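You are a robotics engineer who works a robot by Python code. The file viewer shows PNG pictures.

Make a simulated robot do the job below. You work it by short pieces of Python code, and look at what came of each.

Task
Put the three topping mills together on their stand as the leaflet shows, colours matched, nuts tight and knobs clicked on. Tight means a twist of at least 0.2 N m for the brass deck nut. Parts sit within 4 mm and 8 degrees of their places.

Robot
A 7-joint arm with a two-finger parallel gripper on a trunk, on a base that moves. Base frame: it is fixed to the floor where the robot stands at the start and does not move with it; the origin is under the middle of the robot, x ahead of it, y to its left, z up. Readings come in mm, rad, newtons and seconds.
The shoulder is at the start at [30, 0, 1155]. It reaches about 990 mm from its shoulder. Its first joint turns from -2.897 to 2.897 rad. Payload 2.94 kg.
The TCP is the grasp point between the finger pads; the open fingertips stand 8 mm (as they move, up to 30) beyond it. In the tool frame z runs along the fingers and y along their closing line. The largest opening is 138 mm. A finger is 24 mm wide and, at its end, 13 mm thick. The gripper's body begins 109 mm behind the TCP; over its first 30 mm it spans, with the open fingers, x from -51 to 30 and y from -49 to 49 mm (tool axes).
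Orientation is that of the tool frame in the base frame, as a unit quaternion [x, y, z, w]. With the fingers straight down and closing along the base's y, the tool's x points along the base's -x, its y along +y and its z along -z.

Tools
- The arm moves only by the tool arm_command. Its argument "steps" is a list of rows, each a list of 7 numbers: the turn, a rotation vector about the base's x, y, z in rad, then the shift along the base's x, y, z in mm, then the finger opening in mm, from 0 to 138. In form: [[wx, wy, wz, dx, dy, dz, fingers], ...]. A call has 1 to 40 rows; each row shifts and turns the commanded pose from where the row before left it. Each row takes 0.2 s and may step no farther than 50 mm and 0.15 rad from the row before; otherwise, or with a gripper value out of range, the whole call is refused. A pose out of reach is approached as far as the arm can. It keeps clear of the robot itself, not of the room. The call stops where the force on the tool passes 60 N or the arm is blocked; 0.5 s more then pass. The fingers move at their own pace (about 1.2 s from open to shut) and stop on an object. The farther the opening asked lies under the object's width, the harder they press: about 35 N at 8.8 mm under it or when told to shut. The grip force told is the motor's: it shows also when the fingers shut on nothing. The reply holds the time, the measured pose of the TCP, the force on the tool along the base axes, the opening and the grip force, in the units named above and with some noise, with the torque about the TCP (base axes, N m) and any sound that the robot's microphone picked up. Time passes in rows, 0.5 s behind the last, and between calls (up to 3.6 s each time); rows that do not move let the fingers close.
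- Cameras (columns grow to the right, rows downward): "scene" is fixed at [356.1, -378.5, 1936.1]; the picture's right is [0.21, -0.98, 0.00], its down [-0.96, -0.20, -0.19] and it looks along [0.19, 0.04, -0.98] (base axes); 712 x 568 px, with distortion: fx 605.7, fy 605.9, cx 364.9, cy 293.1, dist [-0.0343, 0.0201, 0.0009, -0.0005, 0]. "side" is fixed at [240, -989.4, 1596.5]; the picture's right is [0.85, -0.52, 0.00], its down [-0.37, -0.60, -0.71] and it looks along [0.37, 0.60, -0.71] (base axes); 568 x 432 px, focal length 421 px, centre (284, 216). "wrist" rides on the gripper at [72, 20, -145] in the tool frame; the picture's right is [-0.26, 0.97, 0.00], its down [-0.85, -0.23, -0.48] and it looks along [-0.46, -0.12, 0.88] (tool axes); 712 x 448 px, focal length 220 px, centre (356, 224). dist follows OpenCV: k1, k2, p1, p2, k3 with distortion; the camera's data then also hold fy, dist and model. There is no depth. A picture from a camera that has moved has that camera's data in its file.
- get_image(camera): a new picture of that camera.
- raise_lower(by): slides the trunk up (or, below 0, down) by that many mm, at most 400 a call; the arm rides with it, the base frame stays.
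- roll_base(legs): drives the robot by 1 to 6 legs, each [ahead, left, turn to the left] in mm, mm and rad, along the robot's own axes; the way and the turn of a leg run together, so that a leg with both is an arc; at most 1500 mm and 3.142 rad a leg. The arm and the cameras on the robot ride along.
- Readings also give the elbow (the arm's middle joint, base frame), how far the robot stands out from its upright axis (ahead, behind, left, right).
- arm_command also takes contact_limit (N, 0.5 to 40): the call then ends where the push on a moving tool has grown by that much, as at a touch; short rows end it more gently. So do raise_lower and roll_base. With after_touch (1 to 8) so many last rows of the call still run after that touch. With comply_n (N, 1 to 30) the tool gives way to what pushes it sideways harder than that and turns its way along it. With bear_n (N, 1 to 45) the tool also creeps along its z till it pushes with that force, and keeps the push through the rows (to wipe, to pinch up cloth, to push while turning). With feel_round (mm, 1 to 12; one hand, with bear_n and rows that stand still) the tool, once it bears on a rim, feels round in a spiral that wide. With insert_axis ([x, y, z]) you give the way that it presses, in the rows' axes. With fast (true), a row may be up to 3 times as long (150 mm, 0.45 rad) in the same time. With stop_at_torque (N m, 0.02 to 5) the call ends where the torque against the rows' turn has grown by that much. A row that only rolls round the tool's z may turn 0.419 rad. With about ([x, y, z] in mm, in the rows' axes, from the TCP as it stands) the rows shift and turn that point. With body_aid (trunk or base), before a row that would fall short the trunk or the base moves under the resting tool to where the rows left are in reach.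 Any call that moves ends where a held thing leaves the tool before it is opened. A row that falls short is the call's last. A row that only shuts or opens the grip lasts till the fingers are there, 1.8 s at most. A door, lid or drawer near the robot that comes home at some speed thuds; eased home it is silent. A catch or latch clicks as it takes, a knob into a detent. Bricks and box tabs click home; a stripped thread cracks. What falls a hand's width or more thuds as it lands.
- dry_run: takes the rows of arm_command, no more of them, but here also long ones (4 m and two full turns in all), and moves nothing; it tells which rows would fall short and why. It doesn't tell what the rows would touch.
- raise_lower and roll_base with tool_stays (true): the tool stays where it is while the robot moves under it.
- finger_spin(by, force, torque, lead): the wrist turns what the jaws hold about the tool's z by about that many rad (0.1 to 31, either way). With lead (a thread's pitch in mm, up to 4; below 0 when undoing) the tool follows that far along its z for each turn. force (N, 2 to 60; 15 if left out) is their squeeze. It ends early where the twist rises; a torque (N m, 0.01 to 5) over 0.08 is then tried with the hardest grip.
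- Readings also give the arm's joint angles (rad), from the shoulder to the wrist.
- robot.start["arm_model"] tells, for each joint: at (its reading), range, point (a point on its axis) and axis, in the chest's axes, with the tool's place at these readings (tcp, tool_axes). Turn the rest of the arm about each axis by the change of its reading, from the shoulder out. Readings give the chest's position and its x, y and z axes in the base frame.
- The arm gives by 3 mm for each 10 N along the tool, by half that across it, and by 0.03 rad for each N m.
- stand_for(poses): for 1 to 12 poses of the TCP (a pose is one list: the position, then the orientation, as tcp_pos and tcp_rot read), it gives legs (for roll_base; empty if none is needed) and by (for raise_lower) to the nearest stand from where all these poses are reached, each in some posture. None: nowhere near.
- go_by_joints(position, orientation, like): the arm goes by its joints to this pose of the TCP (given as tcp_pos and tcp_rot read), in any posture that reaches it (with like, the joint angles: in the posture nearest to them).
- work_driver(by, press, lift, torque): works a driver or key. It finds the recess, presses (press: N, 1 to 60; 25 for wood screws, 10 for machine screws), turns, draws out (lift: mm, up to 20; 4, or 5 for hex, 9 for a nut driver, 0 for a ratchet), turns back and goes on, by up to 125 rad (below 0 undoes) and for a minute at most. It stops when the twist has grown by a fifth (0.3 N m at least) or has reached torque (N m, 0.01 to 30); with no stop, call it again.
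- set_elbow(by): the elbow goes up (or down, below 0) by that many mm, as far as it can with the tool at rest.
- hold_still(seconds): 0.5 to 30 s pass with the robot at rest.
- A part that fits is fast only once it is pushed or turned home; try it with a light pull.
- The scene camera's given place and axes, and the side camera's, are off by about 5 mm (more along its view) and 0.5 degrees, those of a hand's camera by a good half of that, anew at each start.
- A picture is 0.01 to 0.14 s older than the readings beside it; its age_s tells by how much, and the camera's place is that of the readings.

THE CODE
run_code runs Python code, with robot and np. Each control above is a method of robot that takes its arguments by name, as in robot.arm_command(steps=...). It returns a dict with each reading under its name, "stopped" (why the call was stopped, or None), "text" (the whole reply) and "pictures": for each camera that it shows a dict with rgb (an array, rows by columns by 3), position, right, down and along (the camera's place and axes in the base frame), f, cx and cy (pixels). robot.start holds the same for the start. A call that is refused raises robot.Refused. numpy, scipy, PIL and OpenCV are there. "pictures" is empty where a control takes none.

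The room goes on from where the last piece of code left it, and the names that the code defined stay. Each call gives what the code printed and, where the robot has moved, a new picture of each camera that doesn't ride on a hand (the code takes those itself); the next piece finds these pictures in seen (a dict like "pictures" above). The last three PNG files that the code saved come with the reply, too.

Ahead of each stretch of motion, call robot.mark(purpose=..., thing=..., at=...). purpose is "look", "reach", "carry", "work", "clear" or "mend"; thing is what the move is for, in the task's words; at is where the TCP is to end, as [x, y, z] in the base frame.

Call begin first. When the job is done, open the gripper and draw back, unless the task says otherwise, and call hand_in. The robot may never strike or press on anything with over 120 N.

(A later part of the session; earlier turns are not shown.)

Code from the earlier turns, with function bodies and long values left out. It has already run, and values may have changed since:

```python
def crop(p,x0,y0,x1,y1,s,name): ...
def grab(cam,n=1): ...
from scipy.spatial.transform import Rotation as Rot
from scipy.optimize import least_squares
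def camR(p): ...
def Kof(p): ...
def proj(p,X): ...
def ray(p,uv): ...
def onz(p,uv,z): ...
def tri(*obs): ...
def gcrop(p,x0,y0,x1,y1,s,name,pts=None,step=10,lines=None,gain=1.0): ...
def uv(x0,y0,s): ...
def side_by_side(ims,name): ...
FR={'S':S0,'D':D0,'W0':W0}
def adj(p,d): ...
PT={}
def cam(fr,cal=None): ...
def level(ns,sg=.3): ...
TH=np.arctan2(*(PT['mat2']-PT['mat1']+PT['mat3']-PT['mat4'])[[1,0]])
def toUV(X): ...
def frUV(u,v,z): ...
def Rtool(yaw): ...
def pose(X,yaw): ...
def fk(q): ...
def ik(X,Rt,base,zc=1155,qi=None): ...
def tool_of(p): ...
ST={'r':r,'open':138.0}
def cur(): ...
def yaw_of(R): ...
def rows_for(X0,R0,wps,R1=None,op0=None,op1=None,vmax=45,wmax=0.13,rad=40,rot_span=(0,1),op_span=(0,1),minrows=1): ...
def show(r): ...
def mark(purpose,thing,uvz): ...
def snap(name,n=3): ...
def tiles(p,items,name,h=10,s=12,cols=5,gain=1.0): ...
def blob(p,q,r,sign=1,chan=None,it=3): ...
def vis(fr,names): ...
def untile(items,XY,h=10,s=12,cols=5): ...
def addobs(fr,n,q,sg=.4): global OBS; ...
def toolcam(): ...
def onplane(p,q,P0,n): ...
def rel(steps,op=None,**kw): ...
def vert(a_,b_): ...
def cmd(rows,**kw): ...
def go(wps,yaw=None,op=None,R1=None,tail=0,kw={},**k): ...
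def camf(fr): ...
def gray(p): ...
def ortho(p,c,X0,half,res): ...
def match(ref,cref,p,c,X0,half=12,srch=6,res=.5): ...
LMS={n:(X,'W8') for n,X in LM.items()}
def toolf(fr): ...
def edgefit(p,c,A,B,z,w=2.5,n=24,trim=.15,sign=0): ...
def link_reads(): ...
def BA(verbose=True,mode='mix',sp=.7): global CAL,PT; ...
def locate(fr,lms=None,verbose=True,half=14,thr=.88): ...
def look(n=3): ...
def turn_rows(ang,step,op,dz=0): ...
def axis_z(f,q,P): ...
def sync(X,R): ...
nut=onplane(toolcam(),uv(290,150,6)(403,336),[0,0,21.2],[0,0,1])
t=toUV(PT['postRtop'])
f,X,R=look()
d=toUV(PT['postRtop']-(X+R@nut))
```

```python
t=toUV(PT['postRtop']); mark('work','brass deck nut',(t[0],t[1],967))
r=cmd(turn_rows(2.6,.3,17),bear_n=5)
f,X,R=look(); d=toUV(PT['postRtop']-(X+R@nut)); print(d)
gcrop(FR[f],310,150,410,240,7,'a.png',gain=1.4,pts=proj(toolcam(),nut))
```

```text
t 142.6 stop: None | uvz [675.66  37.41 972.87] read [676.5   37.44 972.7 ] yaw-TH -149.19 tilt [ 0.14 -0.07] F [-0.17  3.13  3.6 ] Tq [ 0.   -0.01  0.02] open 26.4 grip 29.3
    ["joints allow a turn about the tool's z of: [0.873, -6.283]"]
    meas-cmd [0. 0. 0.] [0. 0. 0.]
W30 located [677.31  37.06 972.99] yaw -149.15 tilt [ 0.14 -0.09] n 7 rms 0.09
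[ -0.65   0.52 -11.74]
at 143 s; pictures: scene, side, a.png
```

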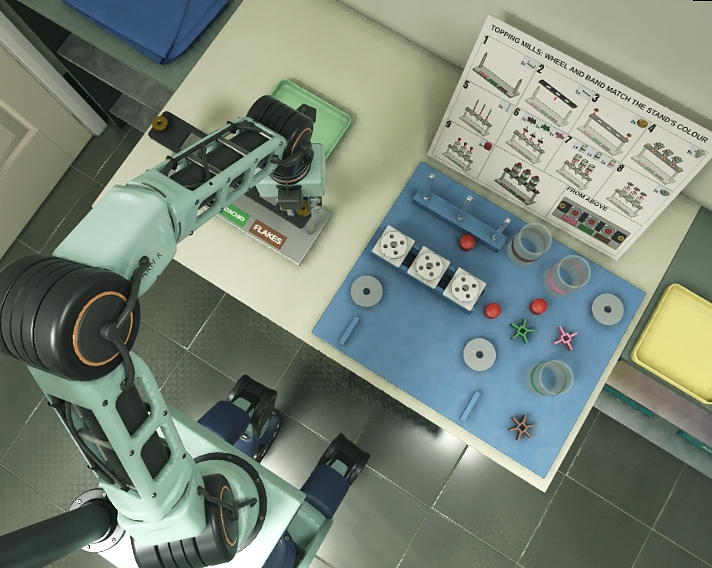

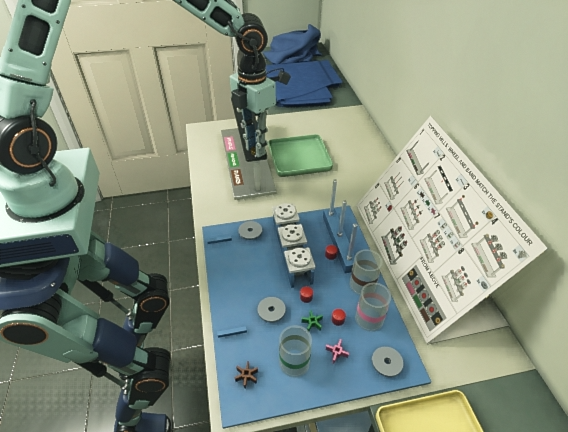

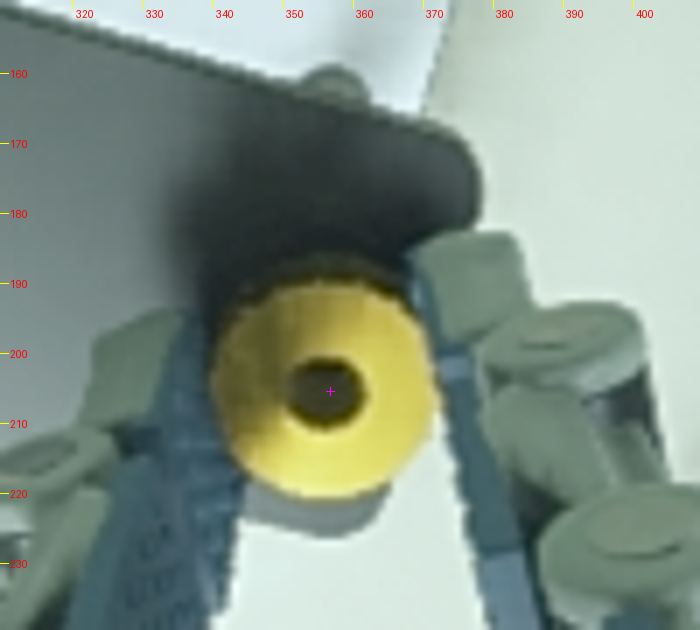

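```python
for k in range(3):
    r=robot.finger_spin(by=31,force=15,torque=0.3,lead=1.25); show(r)
    f,X,R=look()
    if r['stopped']: break
    if k==0:
        gcrop(FR[f],310,150,410,240,7,'b.png',gain=1.4)
        e=R.T@(PT['postRtop']-X); print('axis off',e)
        if np.hypot(e[0],e[1])>2.5: break
gcrop(FR[f],310,150,410,240,7,'a.png',gain=1.4,pts=proj(camf(f),PT['postRtop']+[0,0,6.3]))
```

```text
t 206.6 stop: None | uvz [675.65  36.93 970.36] read [676.81  36.6  969.2 ] yaw-TH 179.97 tilt [ 0.34 -0.05] F [ 0.11 -0.6   0.5 ] Tq [0.01 0.03 0.01] open 40.4 grip 0.1
    ['mean force: [0.15, -0.14, -0.38]', 'fingers rolled: 19.373', 'strokes: 7']
W31 located [677.55  36.92 970.69] yaw 179.97 tilt [ 0.3  -0.12] n 6 rms 0.32
axis off [-0.97 -0.04 30.64]
t 236.7 stop: the twist at the wrist rose to the torque asked for | uvz [676.87  37.69 969.51] read [674.87  38.13 968.3 ] yaw-TH 7.20 tilt [0.08 0.29] F [0.97 0.56 0.7 ] Tq [ 0.04 -0.01  0.  ] open 38.3 grip 0.1
    ['mean force: [0.08, -0.05, -0.14]', 'fingers rolled: 3.892', 'strokes: 4', 'stopped: the twist at the wrist rose to the torque asked for']
W32 located [676.21  37.38 968.35] yaw 7.14 tilt [-0.01  0.3 ] n 14 rms 0.20
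at 237 s; pictures: scene, side, b.png, a.png
```

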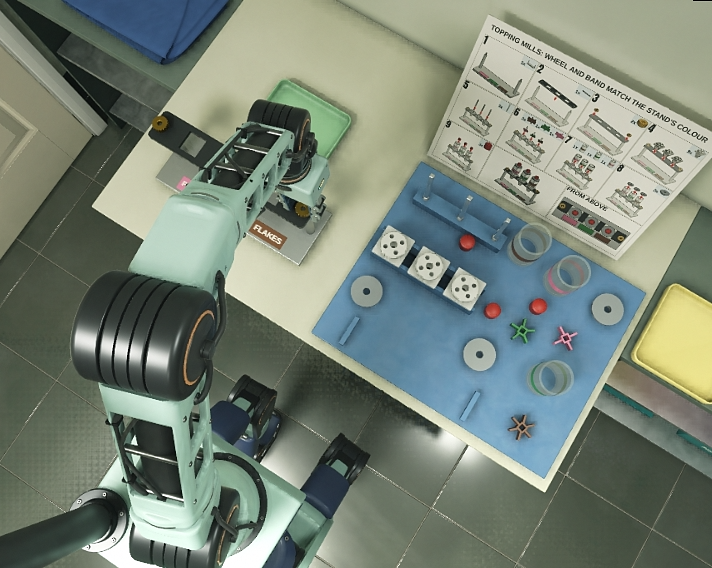

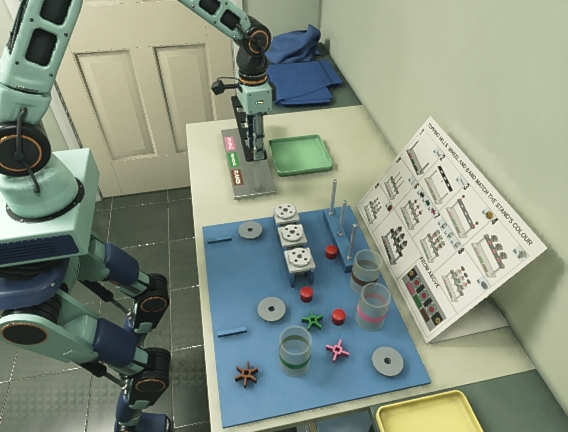

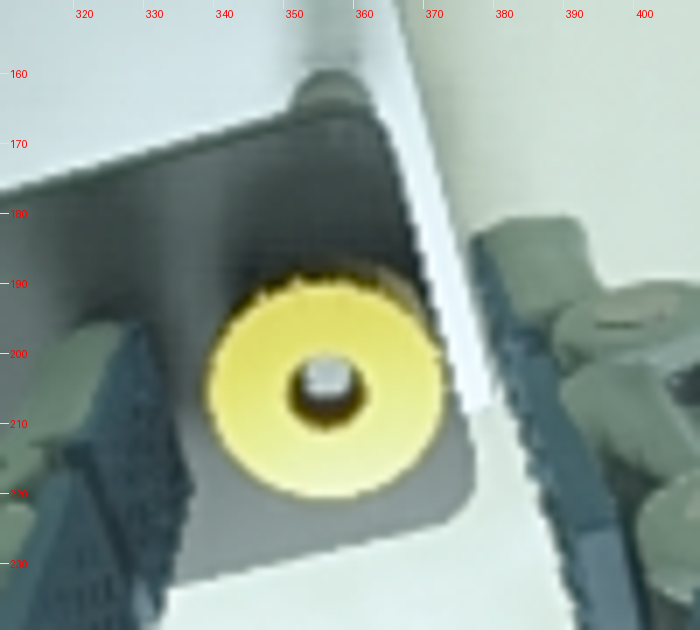

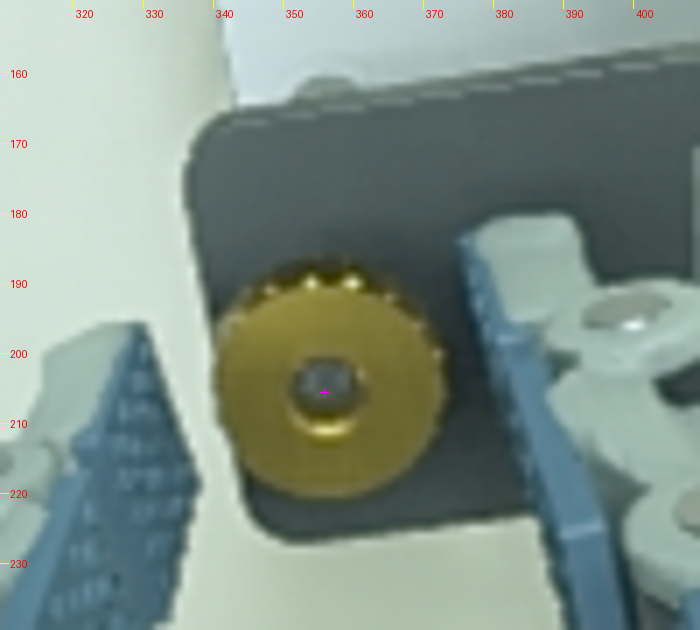

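```python
def sq_corners(c,yaw,h,z):
    Rz=Rot.from_euler('z',np.radians(yaw)).as_matrix()
    return [frUV(*(np.array([c[0],c[1],z])+Rz@[a_*h,b_*h,0])) for a_,b_ in [(-1,-1),(1,-1),(1,1),(-1,1)]]
def deck_centers(x): 
    y=np.radians(x[2]); return [np.array([x[0]-k*x[5]*np.sin(y),x[1]+k*x[5]*np.cos(y)]) for k in(1,0,-1)]
def ptline(c,A,B,P):
    qa,qb=proj(c,[A,B]); d=(qb-qa)/np.linalg.norm(qb-qa); return (P-qa)@np.array([-d[1],d[0]])
def fit_deck(frames,x,show_fr=None):
    for it in range(2):
        E=[]
        for f in frames:
            c=camf(f)
            for k,cc in enumerate(deck_centers(x)):
                C=sq_corners(cc,x[2],x[4],x[3])
                for j in range(4):
                    q=proj(c,[C[j],C[(j+1)%4]])
                    if q[:,0].min()<5 or q[:,0].max()>706 or q[:,1].min()<5 or q[:,1].max()>315: continue
                    # only edges whose wall faces away (clean silhouette)
                    mid=(C[j]+C[(j+1)%4])/2; inn=frUV(cc[0],cc[1],x[3])-mid
                    if (c['position']-mid)@inn>0: wall=True
                    else: wall=False
                    P=edgefit(FR[f],c,C[j],C[(j+1)%4],x[3],w=2 if not wall else 1.6,n=10)
                    if len(P)>4: E.append((f,k,j,P,wall))
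        def res(x):
            o=[]
            for f,k,j,P,wall in E:
                C=sq_corners(deck_centers(x)[k],x[2],x[4],x[3]); o.append(ptline(camf(f),C[j],C[(j+1)%4],P)*(0.5 if wall else 1))
            return np.concatenate(o)/.3
        s=least_squares(res,x,loss='cauchy'); x=s.x
    print(x,'med res',np.median(np.abs(res(x)))*.3,len(E)); return x
x0=np.array([675.3,187,.55,930,18.2,85])
DK=fit_deck(['W17','W18','W19','W21','W23','W27','W28','W29','W32'],x0); fit_deck(['W27','W28','W29','W32'],x0);fit_deck(['W17','W18','W19','W21','W23'],x0)
print(deck_centers(DK))
L=[proj(camf('W32'),np.array(C+[C[0]])) for C in [sq_corners(cc,DK[2],DK[4],DK[3]) for cc in deck_centers(DK)]]
gcrop(FR['W32'],390,80,700,220,4.5,'a.png',lines=L)
```

```text
[675.52 187.58   0.23 931.4   18.27  85.06] med res 0.11936561338443566 93
[675.88 188.32   0.22 930.29  18.34  85.58] med res 0.09948768028948396 37
[675.74 187.13   0.25 930.91  18.37  85.26] med res 0.12602734084727707 49
[array([675.17, 272.64]), array([675.52, 187.58]), array([675.87, 102.52])]
at 237 s; pictures: a.png
```

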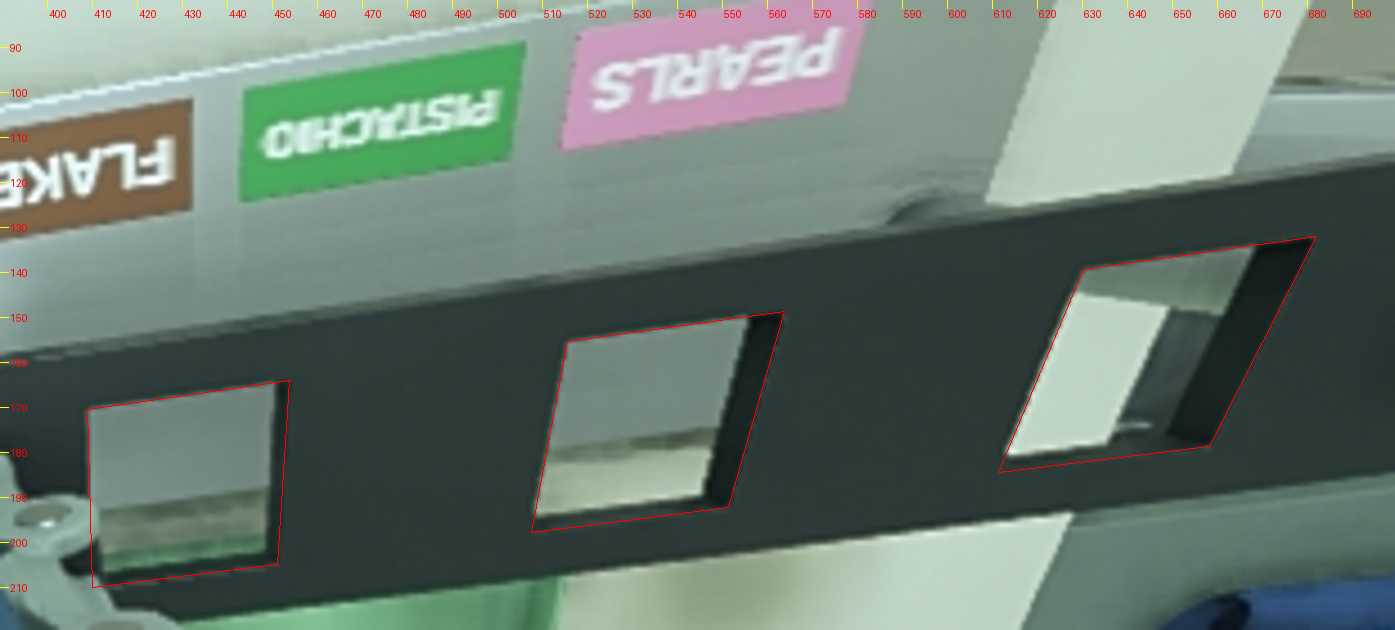

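```python
def circ(c,r,z,n=48): 
    t=np.linspace(0,2*np.pi,n+1); return np.array([frUV(c[0]+r*np.cos(a_),c[1]+r*np.sin(a_),z) for a_ in t])
def fit_sq(frames,x,w=2.5):
    for it in range(3):
        E=[]
        for f in frames:
            c=camf(f); C=sq_corners(x[:2],x[2],x[4],x[3])
            for j in range(4):
                q=proj(c,[C[j],C[(j+1)%4]])
                if q[:,0].min()<5 or q[:,0].max()>706 or q[:,1].min()<3 or q[:,1].max()>315: continue
                mid=(C[j]+C[(j+1)%4])/2; out=mid-frUV(x[0],x[1],x[3])
                if (c['position']-mid)@out>0: continue
                P=edgefit(FR[f],c,C[j],C[(j+1)%4],x[3],w=w,n=16,trim=.08)
                if len(P)>4: E.append((f,j,P))
        def res(x):
            C=sq_corners(x[:2],x[2],x[4],x[3]); return np.concatenate([ptline(camf(f),C[j],C[(j+1)%4],P) for f,j,P in E])/.3
        s=least_squares(res,x,loss='cauchy'); x=s.x
    return x
BD={}
for n in ['body1','body2','body3']:
    t=toUV(PT[n]); BD[n]=fit_sq(['W2','W12','W14','W15','W16','W27','W32'],np.array([t[0],t[1],0,862,29])); print(n,t,BD[n])
L=[]
for n,x in BD.items():
    C=sq_corners(x[:2],x[2],x[4],x[3]); L.append(proj(camf('W15'),np.array(C+[C[0]]))); L.append(proj(camf('W15'),circ(toUV(PT[n]),24,PT[n][2])))
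gcrop(FR['W15'],220,0,620,220,3.6,'a.png',lines=L,step=20)
```

```text
body1 [ 721.69 -119.28  872.56] [ 722.34 -119.46    0.12  862.52   29.05]
body2 [ 722.16 -194.48  872.52] [ 722.57 -194.63    0.12  862.56   29.03]
body3 [ 722.1  -269.56  872.52] [ 722.75 -269.79    0.1   862.5    29.  ]
at 237 s; pictures: a.png
```

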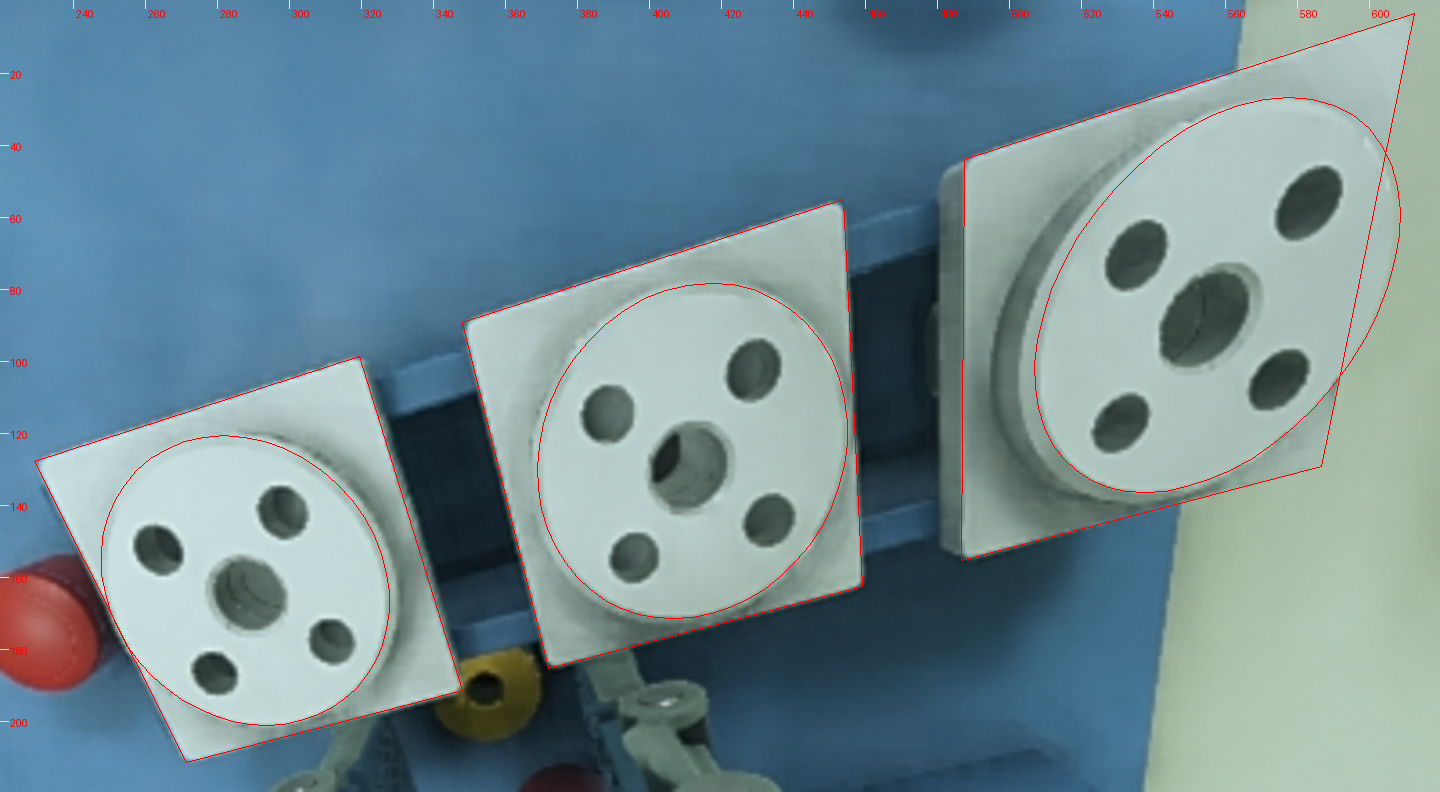

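```python
def est():
    """best guess of the commanded pose after a stop: the located pose"""
    sync(ST['LX'],ST['LR'])
est()
B1=BD['body1']; mark('reach','mill body',(B1[0],B1[1],893.5))
go([(676.2,37.4,1000),(B1[0],B1[1]+15,975),(B1[0],B1[1],908)],yaw=B1[2],op=63,rad=[25,40],op_span=(0.05,.8),rot_span=(.05,.8))
f,X,R=look(); print(R.T@(frUV(B1[0],B1[1],872.5)-X))
crop(FR[f],0,0,712,448,2,'a.png')
```

```text
t 238.8 stop: None | uvz [ 720.96 -119.04  910.92] read [ 720.91 -117.07  909.7 ] yaw-TH 0.46 tilt [0.09 0.36] F [ 0.4   0.36 -1.5 ] Tq [-0.02  0.    0.02] open 63.4 grip 0.1
    ["joints allow a turn about the tool's z of: [3.84, -3.84]"]
    meas-cmd [-1.38  0.42  2.92] [0.1  0.36 0.34]
W33 located [ 720.85 -117.64  909.87] yaw 0.43 tilt [0.15 0.36] n 6 rms 0.27
[-1.72 -1.92 37.35]
at 239 s; pictures: scene, side, a.png
```

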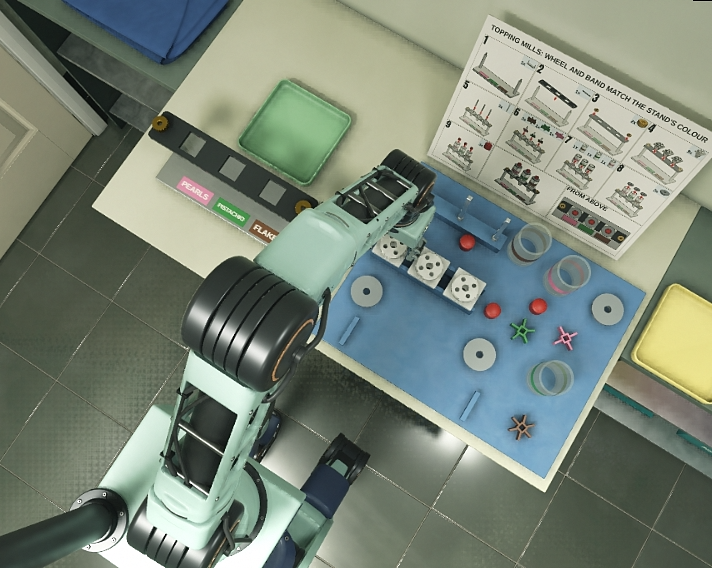

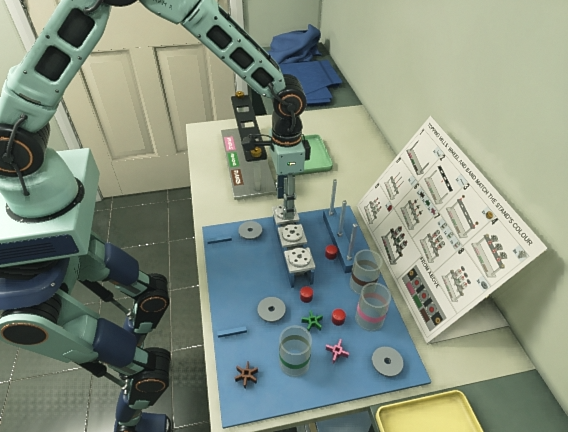

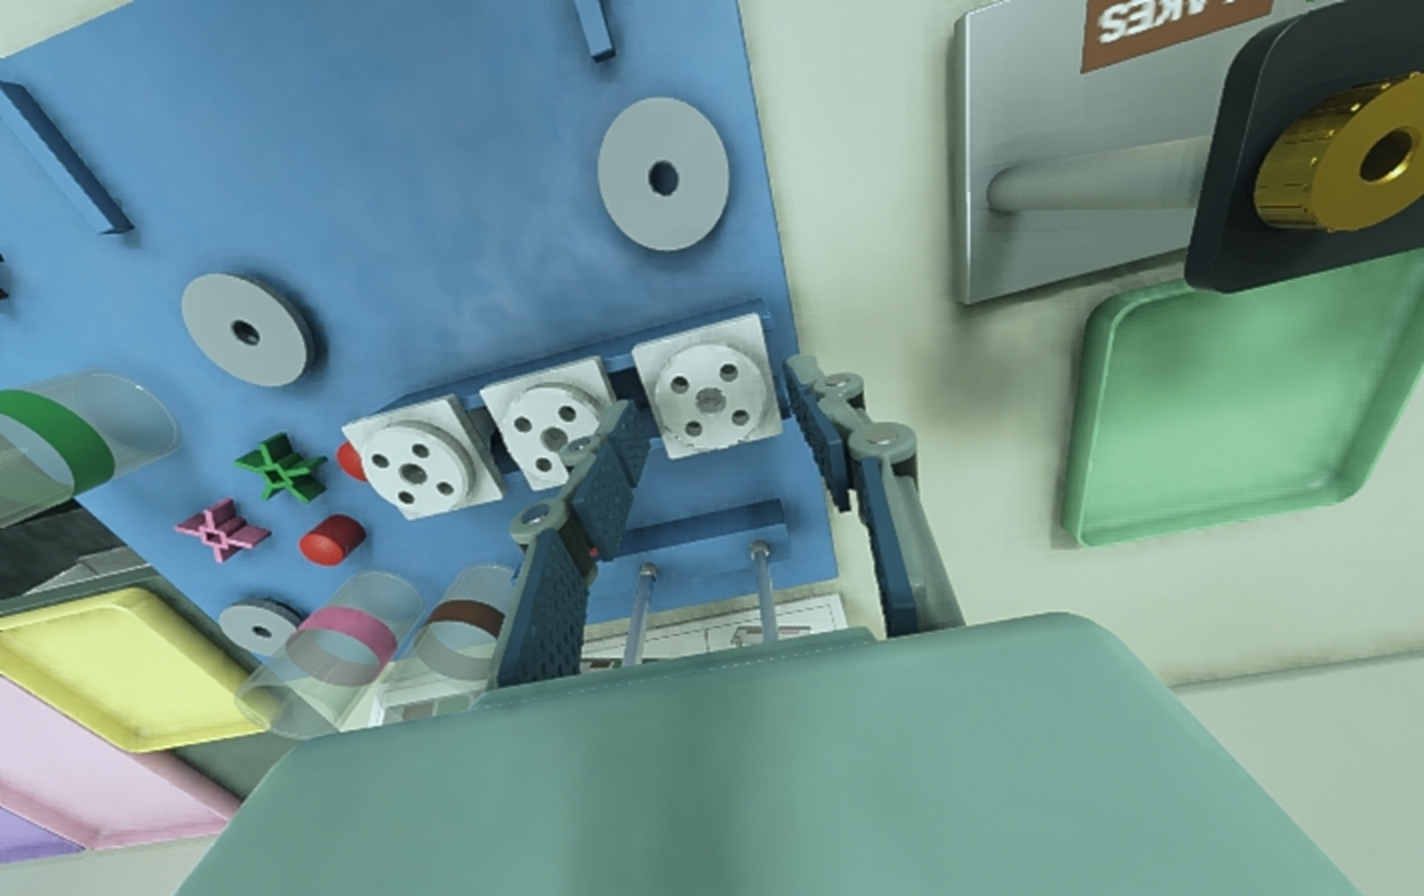

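```python
def to(uvz,g=.7,step=5,yaw=None,**kw):
    """short corrected move from the located pose; lateral part first"""
    d=np.array(uvz,float)-toUV(ST['LX']); n=max(1,int(np.ceil(abs(d[2])/step)))
    dy=0 if yaw is None else (yaw-np.degrees(yaw_of(ST['LR'])-TH)+180)%360-180
    st=[(d[0]*g*(i==0),d[1]*g*(i==0),d[2]/n,dy*g*(i==0)) for i in range(n)]
    return rel(st,**kw)
r=to((B1[0],B1[1],894),yaw=B1[2],contact_limit=4)
f,X,R=look(); print(R.T@(frUV(B1[0],B1[1],872.5)-X))
```

```text
t 240.1 stop: None | uvz [ 723.01 -120.03  892.02] read [ 724.85 -121.81  892.  ] yaw-TH -0.07 tilt [-0.33  0.08] F [-0.71  0.49  0.  ] Tq [ 0.02 -0.02 -0.02] open 63.4 grip 0.1
    ["joints allow a turn about the tool's z of: [3.84, -3.84]"]
    meas-cmd [-0.38  0.69 -0.11] [-0.33  0.08  0.02]
W34 located [ 723.9  -120.52  892.69] yaw -0.07 tilt [-0.3   0.07] n 6 rms 0.32
[ 1.53  1.17 20.19]
at 240 s; pictures: scene, side
```

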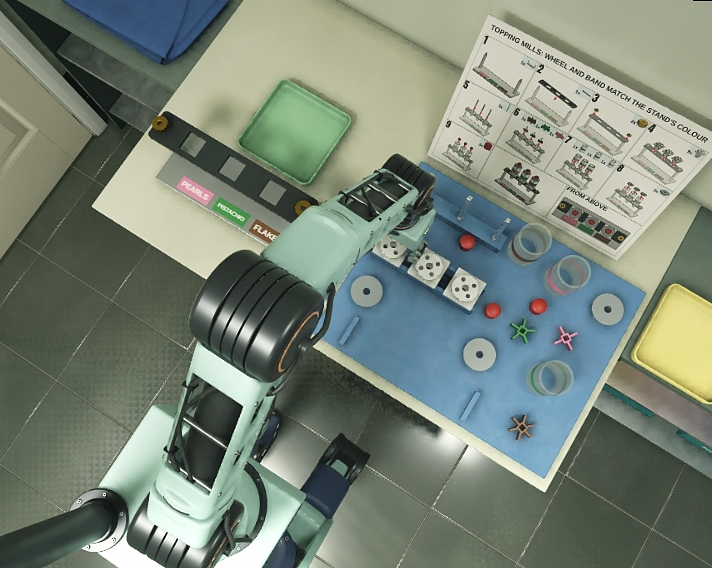

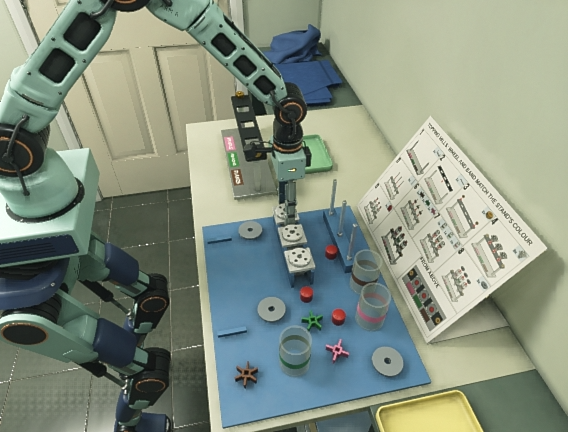

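```python
rel([(-0.8,0.8,0.5),(0,0,0)],op=39)
f,X,R=look()
def body_in_tool(f,z0):
    """flange pose in the tool frame from its edges (level in the hand assumed)"""
    tc=toolcam(); x=np.array([0,0,0.,z0])
    def C_(x):
        Rz=Rot.from_euler('z',x[2],degrees=True).as_matrix(); return [np.array([x[0],x[1],x[3]])+Rz@[a_*29.03,b_*29.03,0] for a_,b_ in [(-1,-1),(1,-1),(1,1),(-1,1)]]
    for w in (4,2.5,2):
        C=C_(x); E=[]
        for j,(t0,t1) in [(3,(.05,.25)),(3,(.75,.95)),(1,(.1,.9)),(2,(.02,.2)),(0,(.8,.98))]:
            A=C[j]+(C[(j+1)%4]-C[j])*t0; B=C[j]+(C[(j+1)%4]-C[j])*t1
            P=edgefit(FR[f],tc,A,B,0,w=w,n=12,trim=0)
            if len(P): E.append((j,P))
        res=lambda y:np.r_[np.concatenate([ptline(tc,C_(y)[j],C_(y)[(j+1)%4],P) for j,P in E])/.3,(y[3]-z0)/.5]
        x=least_squares(res,x,loss='cauchy').x
    C=C_(x); return x,[proj(tc,np.array(C+[C[0]]))],np.concatenate([P for j,P in E])
xb,L,P=body_in_tool(f,X[2]-862.5); print(xb)
gcrop(FR[f],280,130,440,280,7,'a.png',lines=L,pts=P)
```

```text
t 240.6 stop: None | uvz [ 721.9  -119.87  893.93] read [ 722.89 -120.49  894.6 ] yaw-TH -0.16 tilt [-0.35 -0.08] F [-0.87 -0.53  5.1 ] Tq [ 0.11 -0.   -0.05] open 50.0 grip 16.1
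    ["joints allow a turn about the tool's z of: [3.84, -3.84]"]
    meas-cmd [-0.7   0.06  1.3 ] [-0.35 -0.08 -0.06]
W35 located [ 722.39 -119.74  894.58] yaw -0.10 tilt [-0.26 -0.09] n 6 rms 0.23
[ 0.41 -0.15  0.19 31.37]
at 241 s; pictures: scene, side, a.png
```

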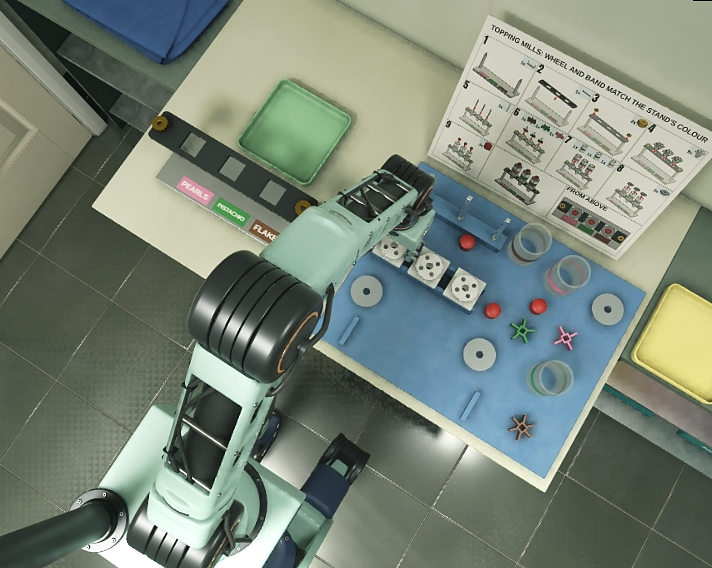

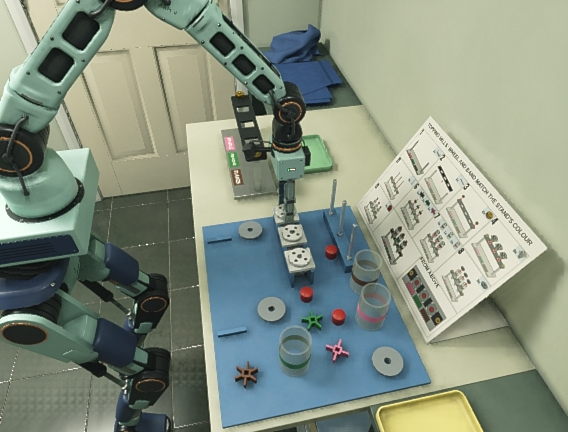

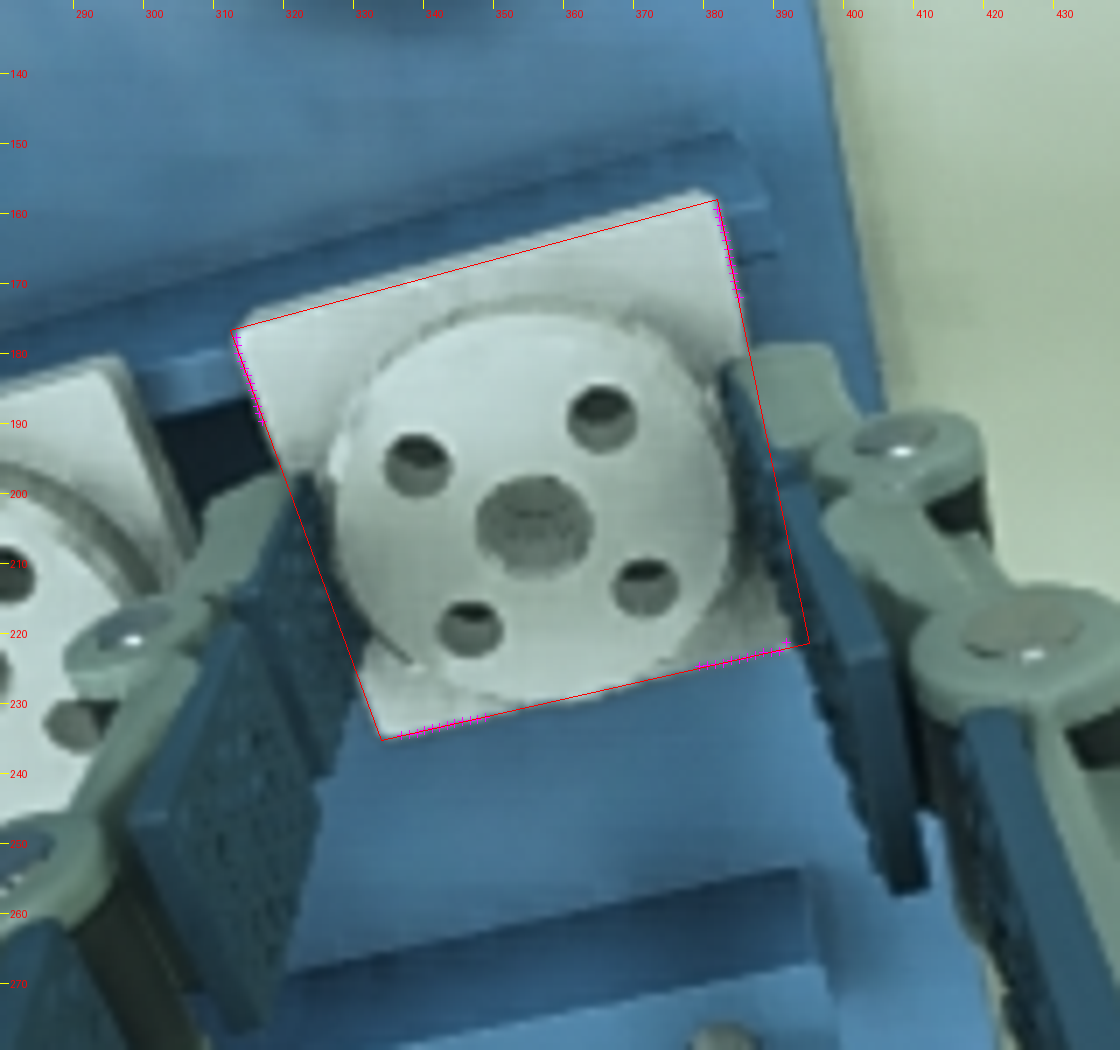

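```python
WC=[np.array([675.2,272.4]),np.array([675.6,187.4]),np.array([675.9,102.4])]; DZ=931.; DY=.23
for n in ['body1']: LMS.pop(n,None)
mark('carry','mill body',(*WC[0],970.5))
ST['cmd']=X-frUV(0,0,1.3)
u0,v0,_=toUV(X)
go([(u0,v0,1055),(WC[0][0]+.4,WC[0][1],1065),(WC[0][0]+.4,WC[0][1],1005)],yaw=DY+.2,rad=[55,30],op0=39)
f,X,R=look()
xb,L,P=body_in_tool(f,31.4); print(xb); print(toUV(X+R@[xb[0],xb[1],50]))
D3=grab('side',4)
side_by_side([gcrop(FR[f],280,130,440,280,5,None,lines=L),gcrop(D3,215,60,275,135,10,None)],'a.png')
```

```text
t 244.3 stop: None | uvz [ 676.03  271.9  1005.18] read [ 677.    272.74 1004.5 ] yaw-TH 0.40 tilt [0.08 0.15] F [-0.37  0.72 -0.3 ] Tq [ 0.03 -0.01 -0.03] open 50.0 grip 32.3
    ["joints allow a turn about the tool's z of: [2.618, -4.189]"]
    meas-cmd [ 0.43 -0.5   0.18] [ 0.08  0.15 -0.03]
W36 located [ 676.5   272.45 1004.69] yaw 0.35 tilt [0.07 0.14] n 12 rms 0.08
[ 1.16 -0.05  0.11 30.41]
[675.22 272.46 954.69]
at 244 s; pictures: scene, side, a.png
```

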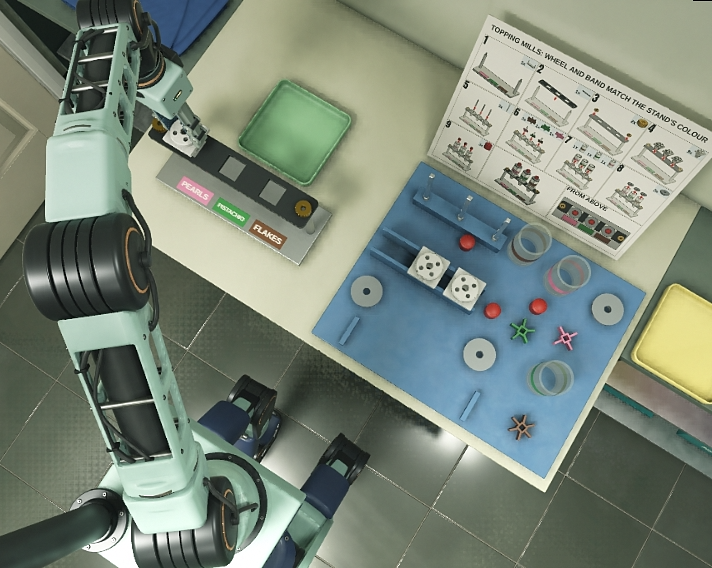

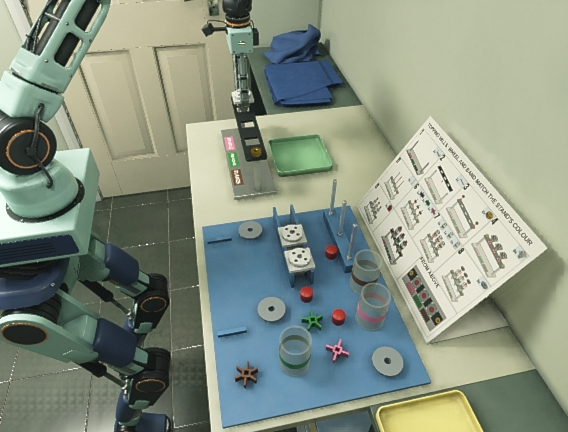

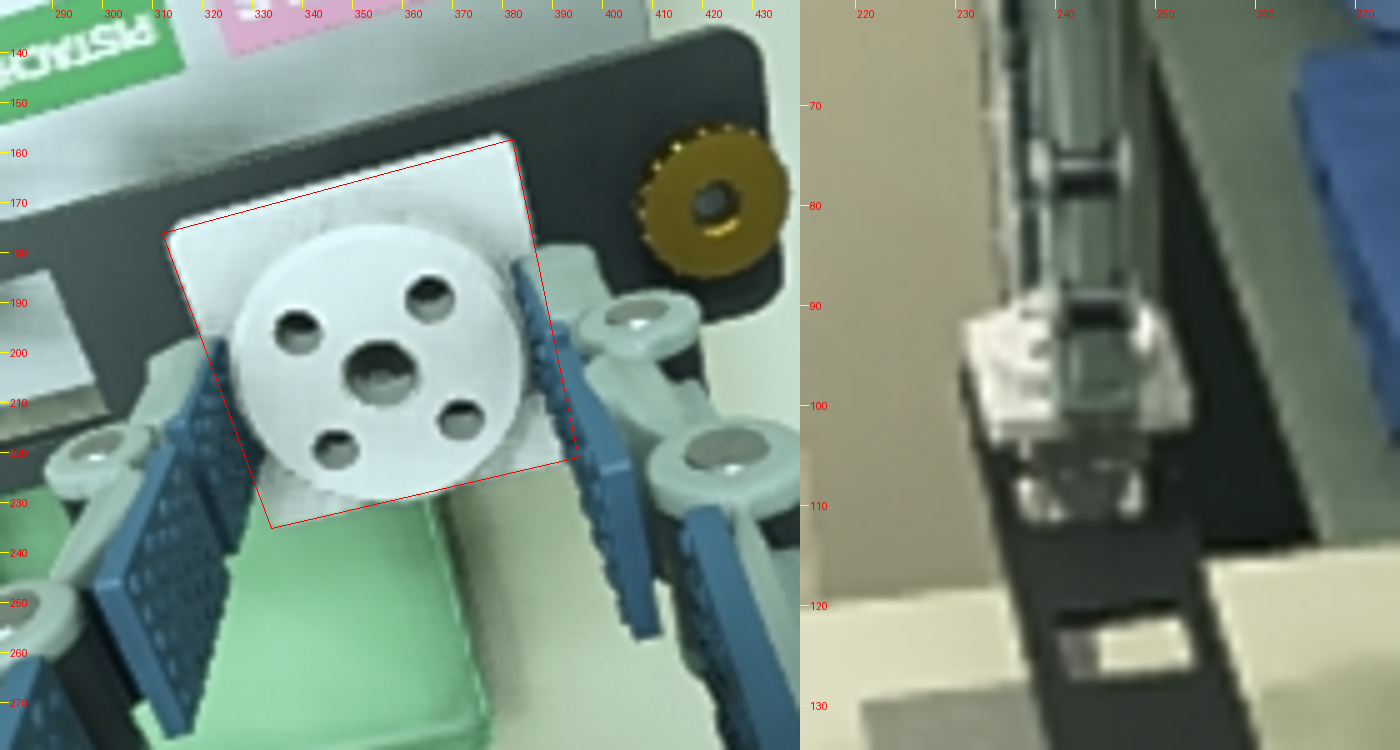

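```python
r=rel([(-0.2,0,-5)]+[(0,0,-5)]*5+[(0,0,-3)]*3,contact_limit=5)
f,X,R=look(); xb,L,P=body_in_tool(f,31.); print(xb); print('flange top',toUV(X+R@[xb[0],xb[1],xb[3]]))
gcrop(FR[f],280,130,440,280,5,'a.png',lines=L)
```

```text
t 246.8 stop: stopped in row 9: the force on the tool changed by as much as was asked; the commanded pose now lies on the row's line, as far along as the tool got | uvz [675.3  271.51 970.97] read [675.76 272.93 971.2 ] yaw-TH 0.44 tilt [0.13 0.15] F [0.04 1.08 0.6 ] Tq [0.   0.   0.05] open 50.0 grip 32.7
    ["joints allow a turn about the tool's z of: [2.793, -4.189]", "stopped in row 9: the force on the tool changed by as much as was asked; the commanded pose now lies on the row's line, as far along as the tool got"]
    meas-cmd [0. 0. 0.] [0. 0. 0.]
W37 located [675.79 271.99 971.19] yaw 0.35 tilt [0.08 0.12] n 12 rms 0.08
[ 1.05 -0.09  0.19 30.47]
flange top [674.68 271.94 940.72]
at 247 s; pictures: scene, side, a.png
```

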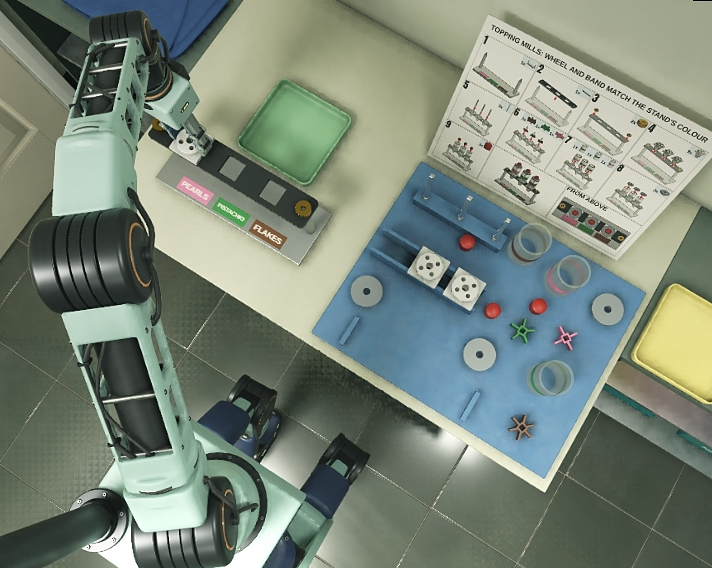

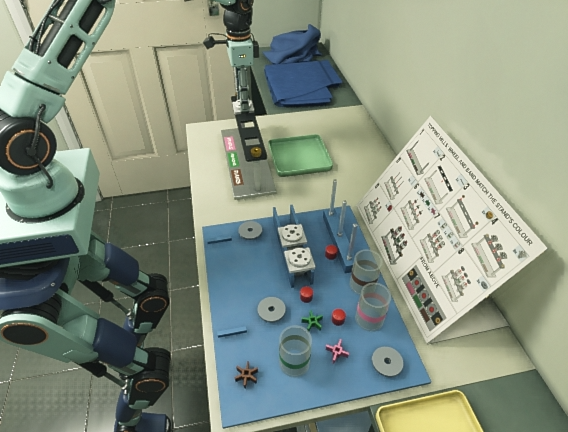

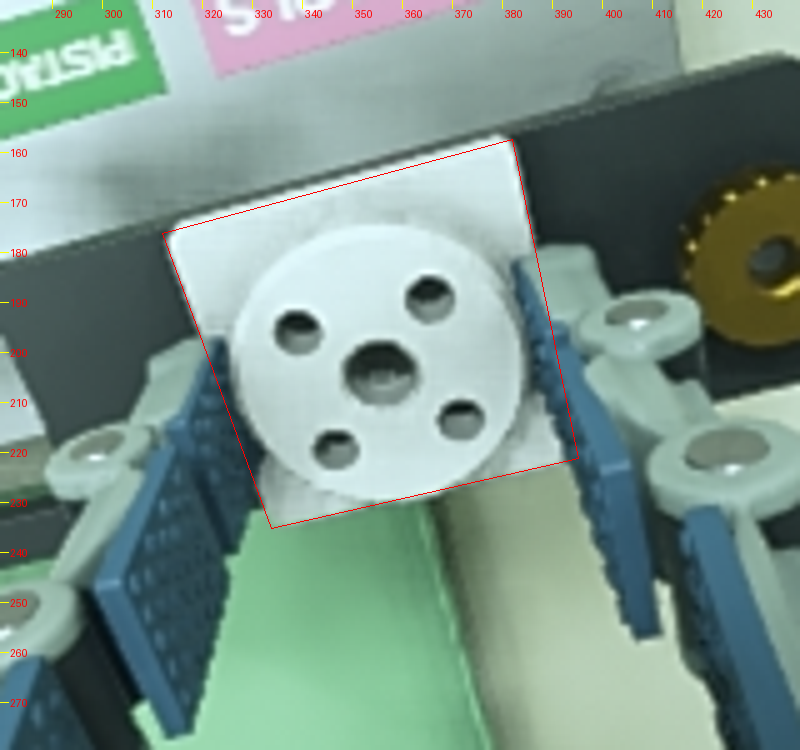

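```python
def release(thing,op):
    mark('clear',thing,toUV(ST['LX'])); est(); rel([(0,0,0)],op=op)
def fetch_body(n):
    B=BD[n]; u0,v0,z0=toUV(ST['cmd']); mark('reach','mill body',(B[0],B[1],895))
    go([(u0,v0,1010),(B[0]-10,B[1]+150,1005),(B[0],B[1],965),(B[0],B[1],908)],yaw=B[2],op=63,rad=[25,60,25])
    f,X,R=look(); print(R.T@(frUV(B[0],B[1],872.5)-X)); return f
release('mill body',63)
f=fetch_body('body2')
crop(FR[f],0,0,712,448,1.5,'a.png')
```

```text
t 247.3 stop: None | uvz [675.21 271.42 970.87] read [675.66 272.9  971.1 ] yaw-TH 0.44 tilt [0.11 0.15] F [0.08 0.67 0.6 ] Tq [-0.02  0.02  0.05] open 63.0 grip 0.1
    ['mean force: [0.37, 0.22, -0.06]', "joints allow a turn about the tool's z of: [2.793, -4.189]"]
    meas-cmd [-0.58 -0.57 -0.31] [0.03 0.03 0.09]
t 250.9 stop: None | uvz [ 722.81 -191.19  906.82] read [ 724.12 -191.51  906.  ] yaw-TH 0.33 tilt [0.17 0.09] F [-0.44 -0.26  0.1 ] Tq [ 0.   -0.01  0.02] open 63.0 grip 0.1
    ["joints allow a turn about the tool's z of: [3.84, -3.665]"]
    meas-cmd [ 0.25  3.45 -1.18] [0.17 0.09 0.21]
W38 located [ 723.55 -190.89  907.09] yaw 0.37 tilt [0.19 0.08] n 6 rms 0.23
[ 0.96 -3.85 34.58]
at 251 s; pictures: scene, side, a.png
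```

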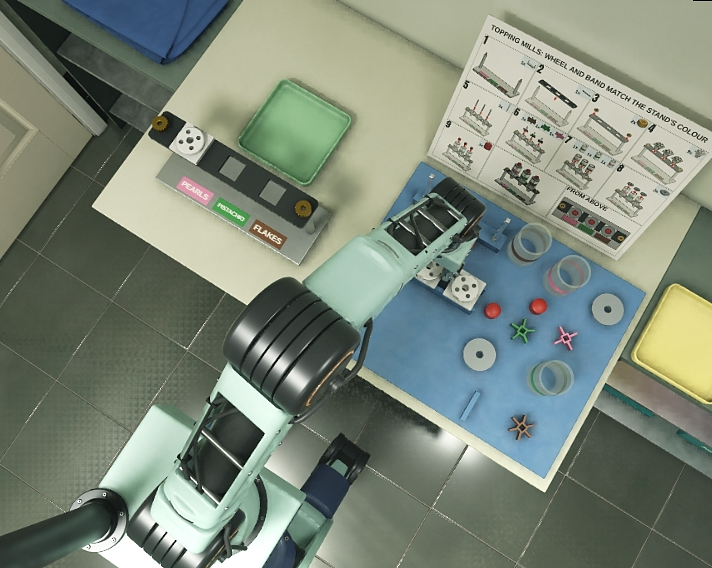

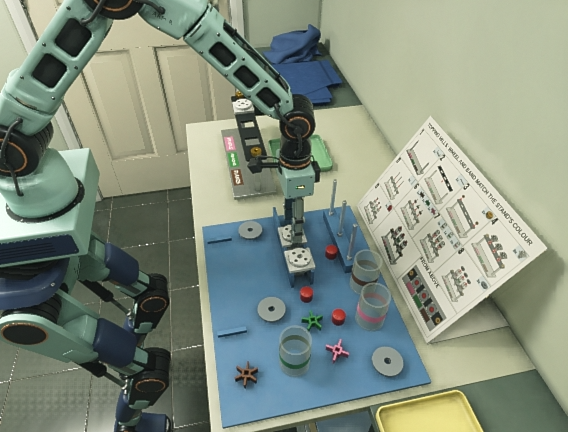

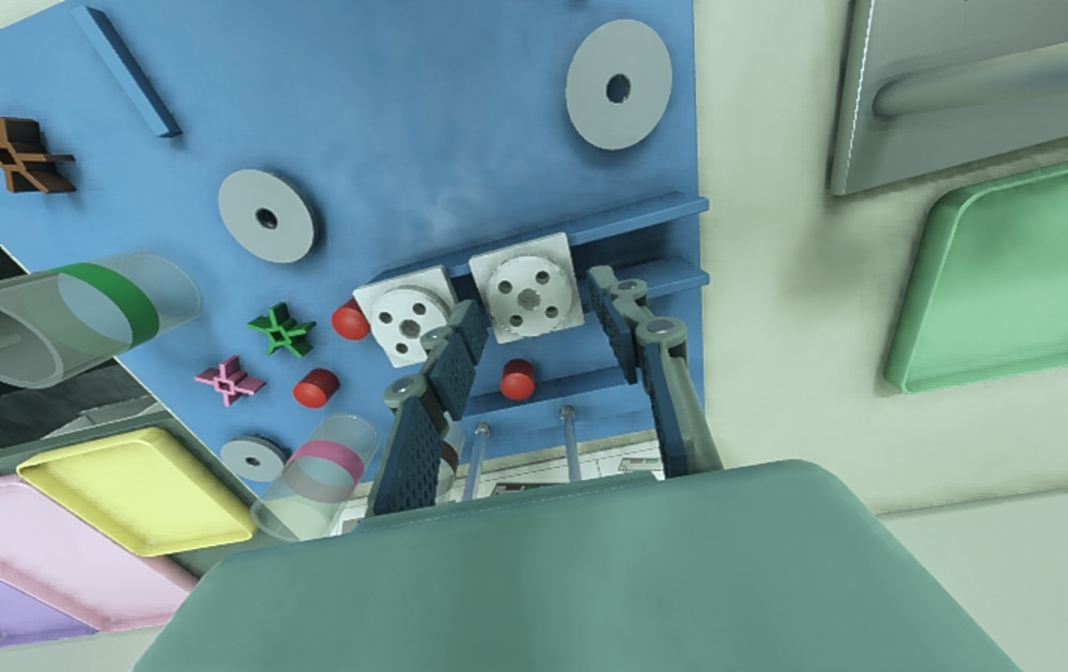

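```python
B=BD['body2']
r=to((B[0],B[1],895.3),g=.5,yaw=B[2],contact_limit=4)
f,X,R=look(); e=R.T@(frUV(B[0],B[1],872.5)-X); print(e)
```

```text
t 251.9 stop: None | uvz [ 720.91 -195.46  895.88] read [ 723.15 -195.58  895.3 ] yaw-TH 0.33 tilt [0.13 0.14] F [-0.24  0.66 -0.4 ] Tq [ 0.    0.   -0.01] open 63.0 grip 0.0
    ["joints allow a turn about the tool's z of: [3.84, -3.665]"]
    meas-cmd [-1.17  1.04 -0.33] [0.13 0.14 0.34]
W39 located [ 723.11 -195.43  895.51] yaw 0.34 tilt [0.16 0.12] n 5 rms 0.26
[ 0.49  0.73 23.01]
at 252 s; pictures: scene, side
```

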